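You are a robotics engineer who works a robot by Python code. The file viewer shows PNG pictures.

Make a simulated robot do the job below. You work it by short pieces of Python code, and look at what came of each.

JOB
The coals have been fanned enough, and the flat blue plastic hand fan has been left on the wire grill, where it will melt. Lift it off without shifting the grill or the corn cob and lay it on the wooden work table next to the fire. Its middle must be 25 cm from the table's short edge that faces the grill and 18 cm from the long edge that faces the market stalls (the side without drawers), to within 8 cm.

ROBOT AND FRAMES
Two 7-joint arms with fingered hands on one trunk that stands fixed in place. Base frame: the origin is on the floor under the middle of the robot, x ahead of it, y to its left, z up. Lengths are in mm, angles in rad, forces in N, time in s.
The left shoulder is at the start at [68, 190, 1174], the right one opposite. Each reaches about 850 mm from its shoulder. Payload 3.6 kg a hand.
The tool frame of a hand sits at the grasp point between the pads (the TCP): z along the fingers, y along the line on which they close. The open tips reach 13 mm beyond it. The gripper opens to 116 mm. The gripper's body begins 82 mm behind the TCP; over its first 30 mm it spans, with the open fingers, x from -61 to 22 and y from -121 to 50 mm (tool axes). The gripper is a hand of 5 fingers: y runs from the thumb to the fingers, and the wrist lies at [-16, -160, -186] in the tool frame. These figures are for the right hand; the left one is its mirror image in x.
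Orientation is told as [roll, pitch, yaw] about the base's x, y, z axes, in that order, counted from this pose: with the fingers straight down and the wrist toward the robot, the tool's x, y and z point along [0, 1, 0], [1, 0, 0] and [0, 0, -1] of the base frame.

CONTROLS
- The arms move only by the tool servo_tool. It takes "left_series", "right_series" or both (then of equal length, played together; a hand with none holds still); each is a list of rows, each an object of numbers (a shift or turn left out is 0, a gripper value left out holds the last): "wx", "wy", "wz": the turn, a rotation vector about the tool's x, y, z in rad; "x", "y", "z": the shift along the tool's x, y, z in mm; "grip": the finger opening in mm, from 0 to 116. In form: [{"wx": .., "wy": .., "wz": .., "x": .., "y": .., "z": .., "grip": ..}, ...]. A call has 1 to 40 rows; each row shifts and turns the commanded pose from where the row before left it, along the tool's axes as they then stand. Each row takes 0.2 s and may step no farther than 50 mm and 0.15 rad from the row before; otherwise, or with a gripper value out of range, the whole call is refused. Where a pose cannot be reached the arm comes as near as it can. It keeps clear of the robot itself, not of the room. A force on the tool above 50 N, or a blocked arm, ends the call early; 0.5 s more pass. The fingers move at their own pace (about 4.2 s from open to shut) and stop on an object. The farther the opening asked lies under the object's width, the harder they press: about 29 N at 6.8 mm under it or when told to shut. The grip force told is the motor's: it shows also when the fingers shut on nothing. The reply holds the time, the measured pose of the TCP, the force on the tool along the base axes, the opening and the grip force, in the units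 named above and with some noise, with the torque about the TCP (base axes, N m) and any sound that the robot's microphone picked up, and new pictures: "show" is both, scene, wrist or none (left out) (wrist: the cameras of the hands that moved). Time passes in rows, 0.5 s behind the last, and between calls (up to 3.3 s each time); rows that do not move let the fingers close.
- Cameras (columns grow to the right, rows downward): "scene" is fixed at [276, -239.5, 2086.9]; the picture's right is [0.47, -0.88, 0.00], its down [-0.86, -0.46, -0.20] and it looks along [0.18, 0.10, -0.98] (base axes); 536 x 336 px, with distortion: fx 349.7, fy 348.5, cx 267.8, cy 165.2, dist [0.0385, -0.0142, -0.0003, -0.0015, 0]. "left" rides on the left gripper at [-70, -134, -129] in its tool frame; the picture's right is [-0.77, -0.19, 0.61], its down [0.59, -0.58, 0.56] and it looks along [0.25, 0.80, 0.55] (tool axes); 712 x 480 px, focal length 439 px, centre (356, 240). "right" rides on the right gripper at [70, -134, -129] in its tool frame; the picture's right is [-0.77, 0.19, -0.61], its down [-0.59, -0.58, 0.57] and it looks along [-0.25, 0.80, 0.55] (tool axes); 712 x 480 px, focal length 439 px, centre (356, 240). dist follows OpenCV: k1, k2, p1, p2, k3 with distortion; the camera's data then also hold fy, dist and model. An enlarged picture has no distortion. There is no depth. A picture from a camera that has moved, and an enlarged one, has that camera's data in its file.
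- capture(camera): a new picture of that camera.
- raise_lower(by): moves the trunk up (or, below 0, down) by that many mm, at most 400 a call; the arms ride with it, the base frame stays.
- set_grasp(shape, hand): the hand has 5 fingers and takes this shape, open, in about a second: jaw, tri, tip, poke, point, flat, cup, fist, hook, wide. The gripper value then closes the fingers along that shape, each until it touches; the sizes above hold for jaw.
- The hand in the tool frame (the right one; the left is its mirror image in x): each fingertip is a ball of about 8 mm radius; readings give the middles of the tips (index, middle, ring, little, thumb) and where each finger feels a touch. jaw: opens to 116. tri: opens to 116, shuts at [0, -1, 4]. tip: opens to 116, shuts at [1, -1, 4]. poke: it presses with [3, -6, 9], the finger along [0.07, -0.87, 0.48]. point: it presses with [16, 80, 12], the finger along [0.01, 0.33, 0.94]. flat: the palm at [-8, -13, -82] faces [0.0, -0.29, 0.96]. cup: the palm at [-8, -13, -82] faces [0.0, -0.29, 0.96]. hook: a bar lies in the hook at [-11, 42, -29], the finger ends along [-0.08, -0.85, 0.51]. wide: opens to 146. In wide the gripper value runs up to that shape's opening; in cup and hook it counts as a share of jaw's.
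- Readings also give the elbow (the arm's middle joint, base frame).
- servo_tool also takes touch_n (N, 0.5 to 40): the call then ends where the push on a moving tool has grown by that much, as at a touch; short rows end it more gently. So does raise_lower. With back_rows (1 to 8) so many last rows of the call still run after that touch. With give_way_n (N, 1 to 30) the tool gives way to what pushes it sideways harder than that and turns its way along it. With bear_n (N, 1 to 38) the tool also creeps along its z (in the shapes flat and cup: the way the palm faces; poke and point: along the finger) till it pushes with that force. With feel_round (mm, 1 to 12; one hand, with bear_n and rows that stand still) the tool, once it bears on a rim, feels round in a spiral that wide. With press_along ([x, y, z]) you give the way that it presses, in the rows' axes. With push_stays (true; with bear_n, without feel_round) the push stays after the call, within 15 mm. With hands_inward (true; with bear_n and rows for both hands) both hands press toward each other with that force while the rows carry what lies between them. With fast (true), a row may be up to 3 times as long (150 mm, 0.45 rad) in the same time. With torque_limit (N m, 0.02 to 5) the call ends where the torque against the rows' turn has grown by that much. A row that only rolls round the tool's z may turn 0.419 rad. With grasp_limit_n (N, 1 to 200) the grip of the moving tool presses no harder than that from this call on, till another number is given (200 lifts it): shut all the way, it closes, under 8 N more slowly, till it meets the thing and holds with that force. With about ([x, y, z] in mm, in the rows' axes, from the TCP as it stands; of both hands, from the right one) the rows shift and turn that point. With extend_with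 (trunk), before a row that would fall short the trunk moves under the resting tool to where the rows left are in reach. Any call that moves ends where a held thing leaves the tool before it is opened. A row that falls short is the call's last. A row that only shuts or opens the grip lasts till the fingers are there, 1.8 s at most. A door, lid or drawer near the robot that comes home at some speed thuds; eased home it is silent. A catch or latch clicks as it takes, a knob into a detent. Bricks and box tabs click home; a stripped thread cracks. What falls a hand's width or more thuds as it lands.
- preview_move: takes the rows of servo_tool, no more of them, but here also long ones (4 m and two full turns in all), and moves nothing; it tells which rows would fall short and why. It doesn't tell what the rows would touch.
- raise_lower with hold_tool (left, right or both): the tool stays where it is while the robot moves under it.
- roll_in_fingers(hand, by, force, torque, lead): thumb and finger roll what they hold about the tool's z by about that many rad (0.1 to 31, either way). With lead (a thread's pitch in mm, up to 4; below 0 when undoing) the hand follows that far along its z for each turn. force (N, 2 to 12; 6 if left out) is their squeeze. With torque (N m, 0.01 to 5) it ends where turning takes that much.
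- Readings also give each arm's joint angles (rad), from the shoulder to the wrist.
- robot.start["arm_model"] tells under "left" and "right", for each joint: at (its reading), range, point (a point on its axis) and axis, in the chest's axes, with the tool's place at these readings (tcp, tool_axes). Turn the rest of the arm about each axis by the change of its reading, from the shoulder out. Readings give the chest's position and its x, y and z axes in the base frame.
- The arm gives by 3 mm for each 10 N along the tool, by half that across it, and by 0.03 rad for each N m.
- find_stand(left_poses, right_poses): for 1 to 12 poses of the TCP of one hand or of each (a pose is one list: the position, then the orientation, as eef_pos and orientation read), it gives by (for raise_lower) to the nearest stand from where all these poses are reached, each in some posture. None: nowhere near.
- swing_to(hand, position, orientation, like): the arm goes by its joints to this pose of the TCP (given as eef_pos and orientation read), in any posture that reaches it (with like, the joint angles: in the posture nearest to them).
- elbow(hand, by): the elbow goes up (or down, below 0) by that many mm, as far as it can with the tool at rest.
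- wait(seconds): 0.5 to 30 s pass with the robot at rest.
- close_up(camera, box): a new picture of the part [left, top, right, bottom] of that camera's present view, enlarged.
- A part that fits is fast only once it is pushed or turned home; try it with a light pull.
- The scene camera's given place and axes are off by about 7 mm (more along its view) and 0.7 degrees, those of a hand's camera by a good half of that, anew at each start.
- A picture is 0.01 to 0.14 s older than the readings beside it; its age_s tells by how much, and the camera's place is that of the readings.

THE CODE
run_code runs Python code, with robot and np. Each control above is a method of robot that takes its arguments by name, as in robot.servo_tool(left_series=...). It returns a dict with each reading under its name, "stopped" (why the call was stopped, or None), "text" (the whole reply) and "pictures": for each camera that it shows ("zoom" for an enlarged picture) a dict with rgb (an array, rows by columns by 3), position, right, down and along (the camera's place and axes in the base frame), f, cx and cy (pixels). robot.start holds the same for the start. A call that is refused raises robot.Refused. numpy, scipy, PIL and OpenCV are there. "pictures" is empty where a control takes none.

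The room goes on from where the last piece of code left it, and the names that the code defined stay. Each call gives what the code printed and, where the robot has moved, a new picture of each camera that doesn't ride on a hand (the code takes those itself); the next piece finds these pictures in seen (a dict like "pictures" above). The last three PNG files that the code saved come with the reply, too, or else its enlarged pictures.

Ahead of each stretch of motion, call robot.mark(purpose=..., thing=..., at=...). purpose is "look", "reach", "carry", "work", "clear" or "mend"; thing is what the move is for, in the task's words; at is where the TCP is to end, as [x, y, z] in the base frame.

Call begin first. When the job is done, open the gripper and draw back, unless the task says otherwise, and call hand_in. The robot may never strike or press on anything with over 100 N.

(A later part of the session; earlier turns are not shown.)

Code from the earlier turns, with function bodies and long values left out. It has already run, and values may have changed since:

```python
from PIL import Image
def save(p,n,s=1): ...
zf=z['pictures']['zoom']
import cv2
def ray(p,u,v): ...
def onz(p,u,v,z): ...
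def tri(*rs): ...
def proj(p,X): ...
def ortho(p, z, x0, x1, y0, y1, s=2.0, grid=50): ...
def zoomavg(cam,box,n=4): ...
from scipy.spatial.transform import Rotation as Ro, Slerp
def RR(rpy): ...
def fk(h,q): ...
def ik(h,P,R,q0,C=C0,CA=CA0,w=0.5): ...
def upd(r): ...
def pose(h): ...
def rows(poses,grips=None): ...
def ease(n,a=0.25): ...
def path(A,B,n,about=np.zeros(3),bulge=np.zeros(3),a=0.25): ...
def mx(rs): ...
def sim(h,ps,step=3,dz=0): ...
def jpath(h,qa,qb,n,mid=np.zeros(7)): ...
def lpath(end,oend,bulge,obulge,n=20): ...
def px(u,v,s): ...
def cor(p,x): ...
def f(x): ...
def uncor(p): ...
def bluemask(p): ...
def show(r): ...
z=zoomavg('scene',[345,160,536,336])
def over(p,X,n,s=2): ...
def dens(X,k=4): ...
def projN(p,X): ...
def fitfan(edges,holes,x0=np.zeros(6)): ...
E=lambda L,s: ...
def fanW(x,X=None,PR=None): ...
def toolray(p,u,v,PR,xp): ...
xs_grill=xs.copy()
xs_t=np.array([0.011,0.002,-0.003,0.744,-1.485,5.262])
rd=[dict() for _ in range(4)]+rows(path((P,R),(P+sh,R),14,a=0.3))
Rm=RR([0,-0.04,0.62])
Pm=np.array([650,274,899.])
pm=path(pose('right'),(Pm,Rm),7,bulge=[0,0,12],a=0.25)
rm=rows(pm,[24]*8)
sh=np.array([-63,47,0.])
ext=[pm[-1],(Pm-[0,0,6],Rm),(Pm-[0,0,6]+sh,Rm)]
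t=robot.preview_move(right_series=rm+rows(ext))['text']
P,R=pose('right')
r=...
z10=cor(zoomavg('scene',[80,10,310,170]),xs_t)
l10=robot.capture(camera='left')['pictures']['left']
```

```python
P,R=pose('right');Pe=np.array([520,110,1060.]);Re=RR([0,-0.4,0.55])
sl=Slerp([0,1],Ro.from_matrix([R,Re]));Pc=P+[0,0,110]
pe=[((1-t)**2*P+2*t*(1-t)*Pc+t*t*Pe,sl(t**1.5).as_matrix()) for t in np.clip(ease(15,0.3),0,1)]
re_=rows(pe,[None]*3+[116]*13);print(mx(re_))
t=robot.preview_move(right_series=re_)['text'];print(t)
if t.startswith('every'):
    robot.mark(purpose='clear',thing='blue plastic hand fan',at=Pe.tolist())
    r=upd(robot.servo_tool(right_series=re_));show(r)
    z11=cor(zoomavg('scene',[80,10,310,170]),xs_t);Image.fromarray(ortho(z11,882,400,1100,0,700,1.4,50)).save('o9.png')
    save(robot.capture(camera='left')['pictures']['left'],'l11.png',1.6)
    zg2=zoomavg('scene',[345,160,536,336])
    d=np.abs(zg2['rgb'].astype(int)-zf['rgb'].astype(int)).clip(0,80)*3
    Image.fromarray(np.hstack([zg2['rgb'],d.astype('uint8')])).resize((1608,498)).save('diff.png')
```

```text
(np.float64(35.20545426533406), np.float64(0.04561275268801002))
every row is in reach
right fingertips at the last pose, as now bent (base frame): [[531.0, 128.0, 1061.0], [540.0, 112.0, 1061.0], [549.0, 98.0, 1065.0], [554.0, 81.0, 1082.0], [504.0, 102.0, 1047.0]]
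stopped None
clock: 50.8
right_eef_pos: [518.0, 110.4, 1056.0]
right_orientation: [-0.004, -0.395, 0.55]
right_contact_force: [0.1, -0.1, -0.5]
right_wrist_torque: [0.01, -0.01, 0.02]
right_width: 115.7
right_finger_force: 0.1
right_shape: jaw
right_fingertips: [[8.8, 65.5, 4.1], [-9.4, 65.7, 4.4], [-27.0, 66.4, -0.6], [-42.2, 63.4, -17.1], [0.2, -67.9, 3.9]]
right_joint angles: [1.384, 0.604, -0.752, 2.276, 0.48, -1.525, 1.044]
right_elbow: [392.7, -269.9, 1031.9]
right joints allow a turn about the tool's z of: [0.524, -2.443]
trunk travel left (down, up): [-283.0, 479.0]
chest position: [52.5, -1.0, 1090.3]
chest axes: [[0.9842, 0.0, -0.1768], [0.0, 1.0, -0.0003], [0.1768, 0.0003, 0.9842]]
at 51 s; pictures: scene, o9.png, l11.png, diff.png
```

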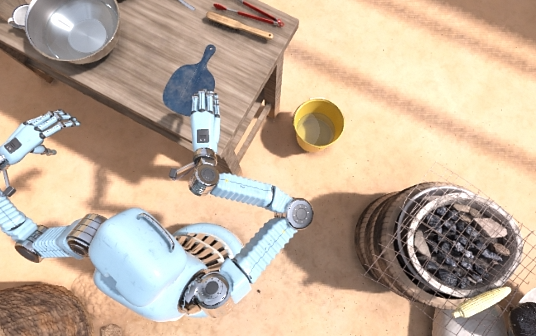

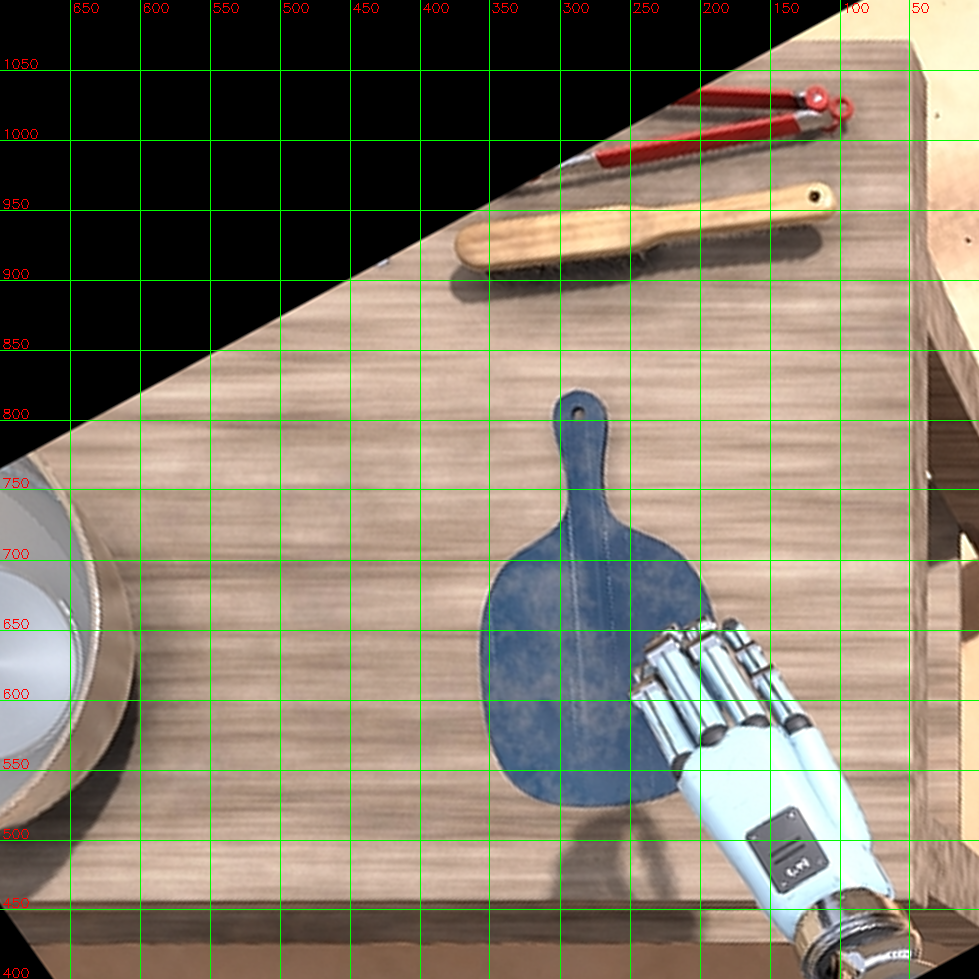

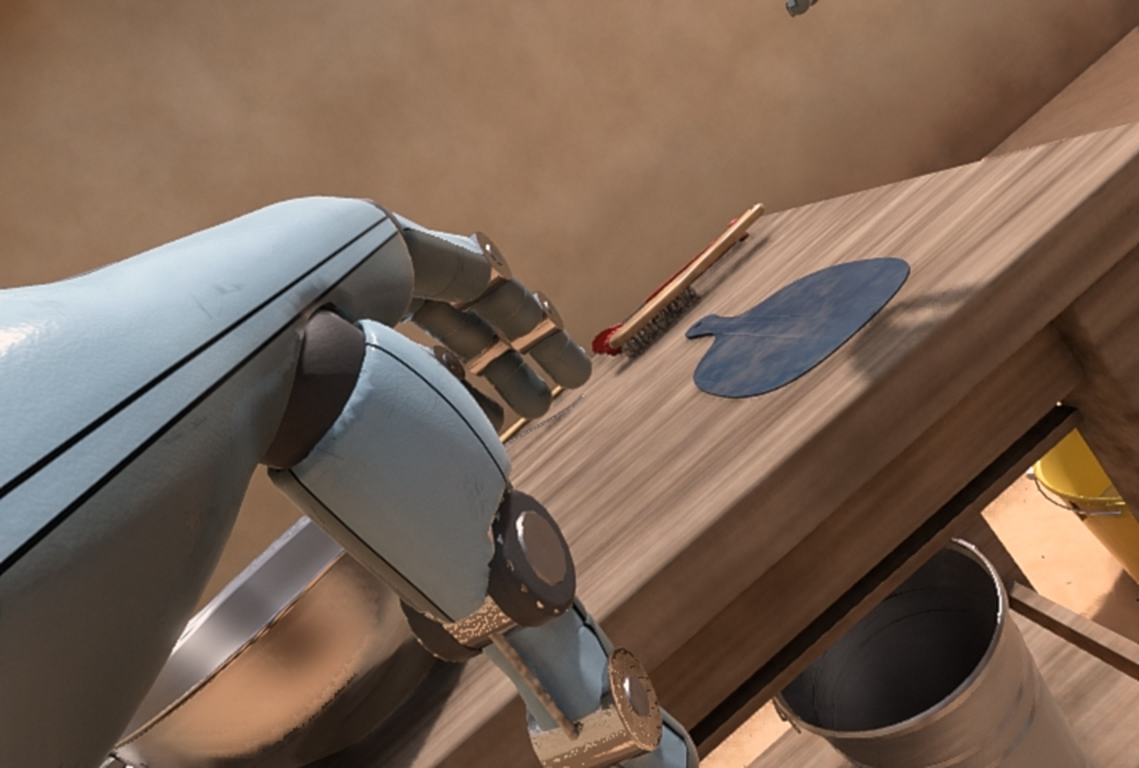

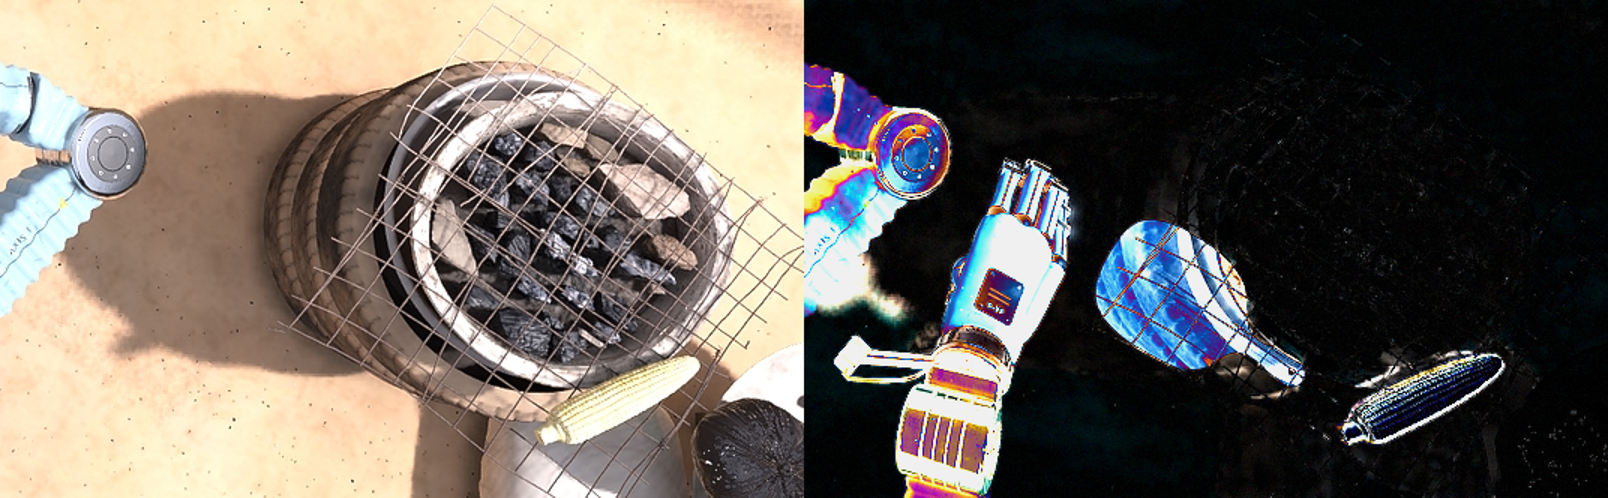

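```python
def corn(p):
    a=p['rgb'].astype(int);m=((a[...,1]-a[...,2]>25)&(a[...,0]-a[...,1]<18)&(a[...,1]>170)).astype('uint8');m[:225]=0;m[:,:345]=0;m[:,475:]=0
    m=cv2.morphologyEx(m,cv2.MORPH_CLOSE,np.ones((5,5),'uint8'));cs,_=cv2.findContours(m,0,1);c=max(cs,key=cv2.contourArea);M=cv2.moments(c)
    return onz(cor(p,xs_grill),M['m10']/M['m00'],M['m01']/M['m00'],685).round(1),M['m00'],round(np.degrees(0.5*np.arctan2(2*M['mu11'],M['mu20']-M['mu02'])),1)
print('start',corn(zf));print('at pinch',corn(z));print('end',corn(zg2))
```

```text
start (array([  473.9, -1027.6,   685. ]), 1470.0, np.float64(-27.4))
at pinch (array([  471.9, -1032.7,   685. ]), 1406.0, np.float64(-27.3))
end (array([  472.4, -1033.3,   685. ]), 1407.5, np.float64(-27.7))
at 51 s; pictures: none, as the robot has not moved
```

Request:
hand_in()

```text
Handed in.
```

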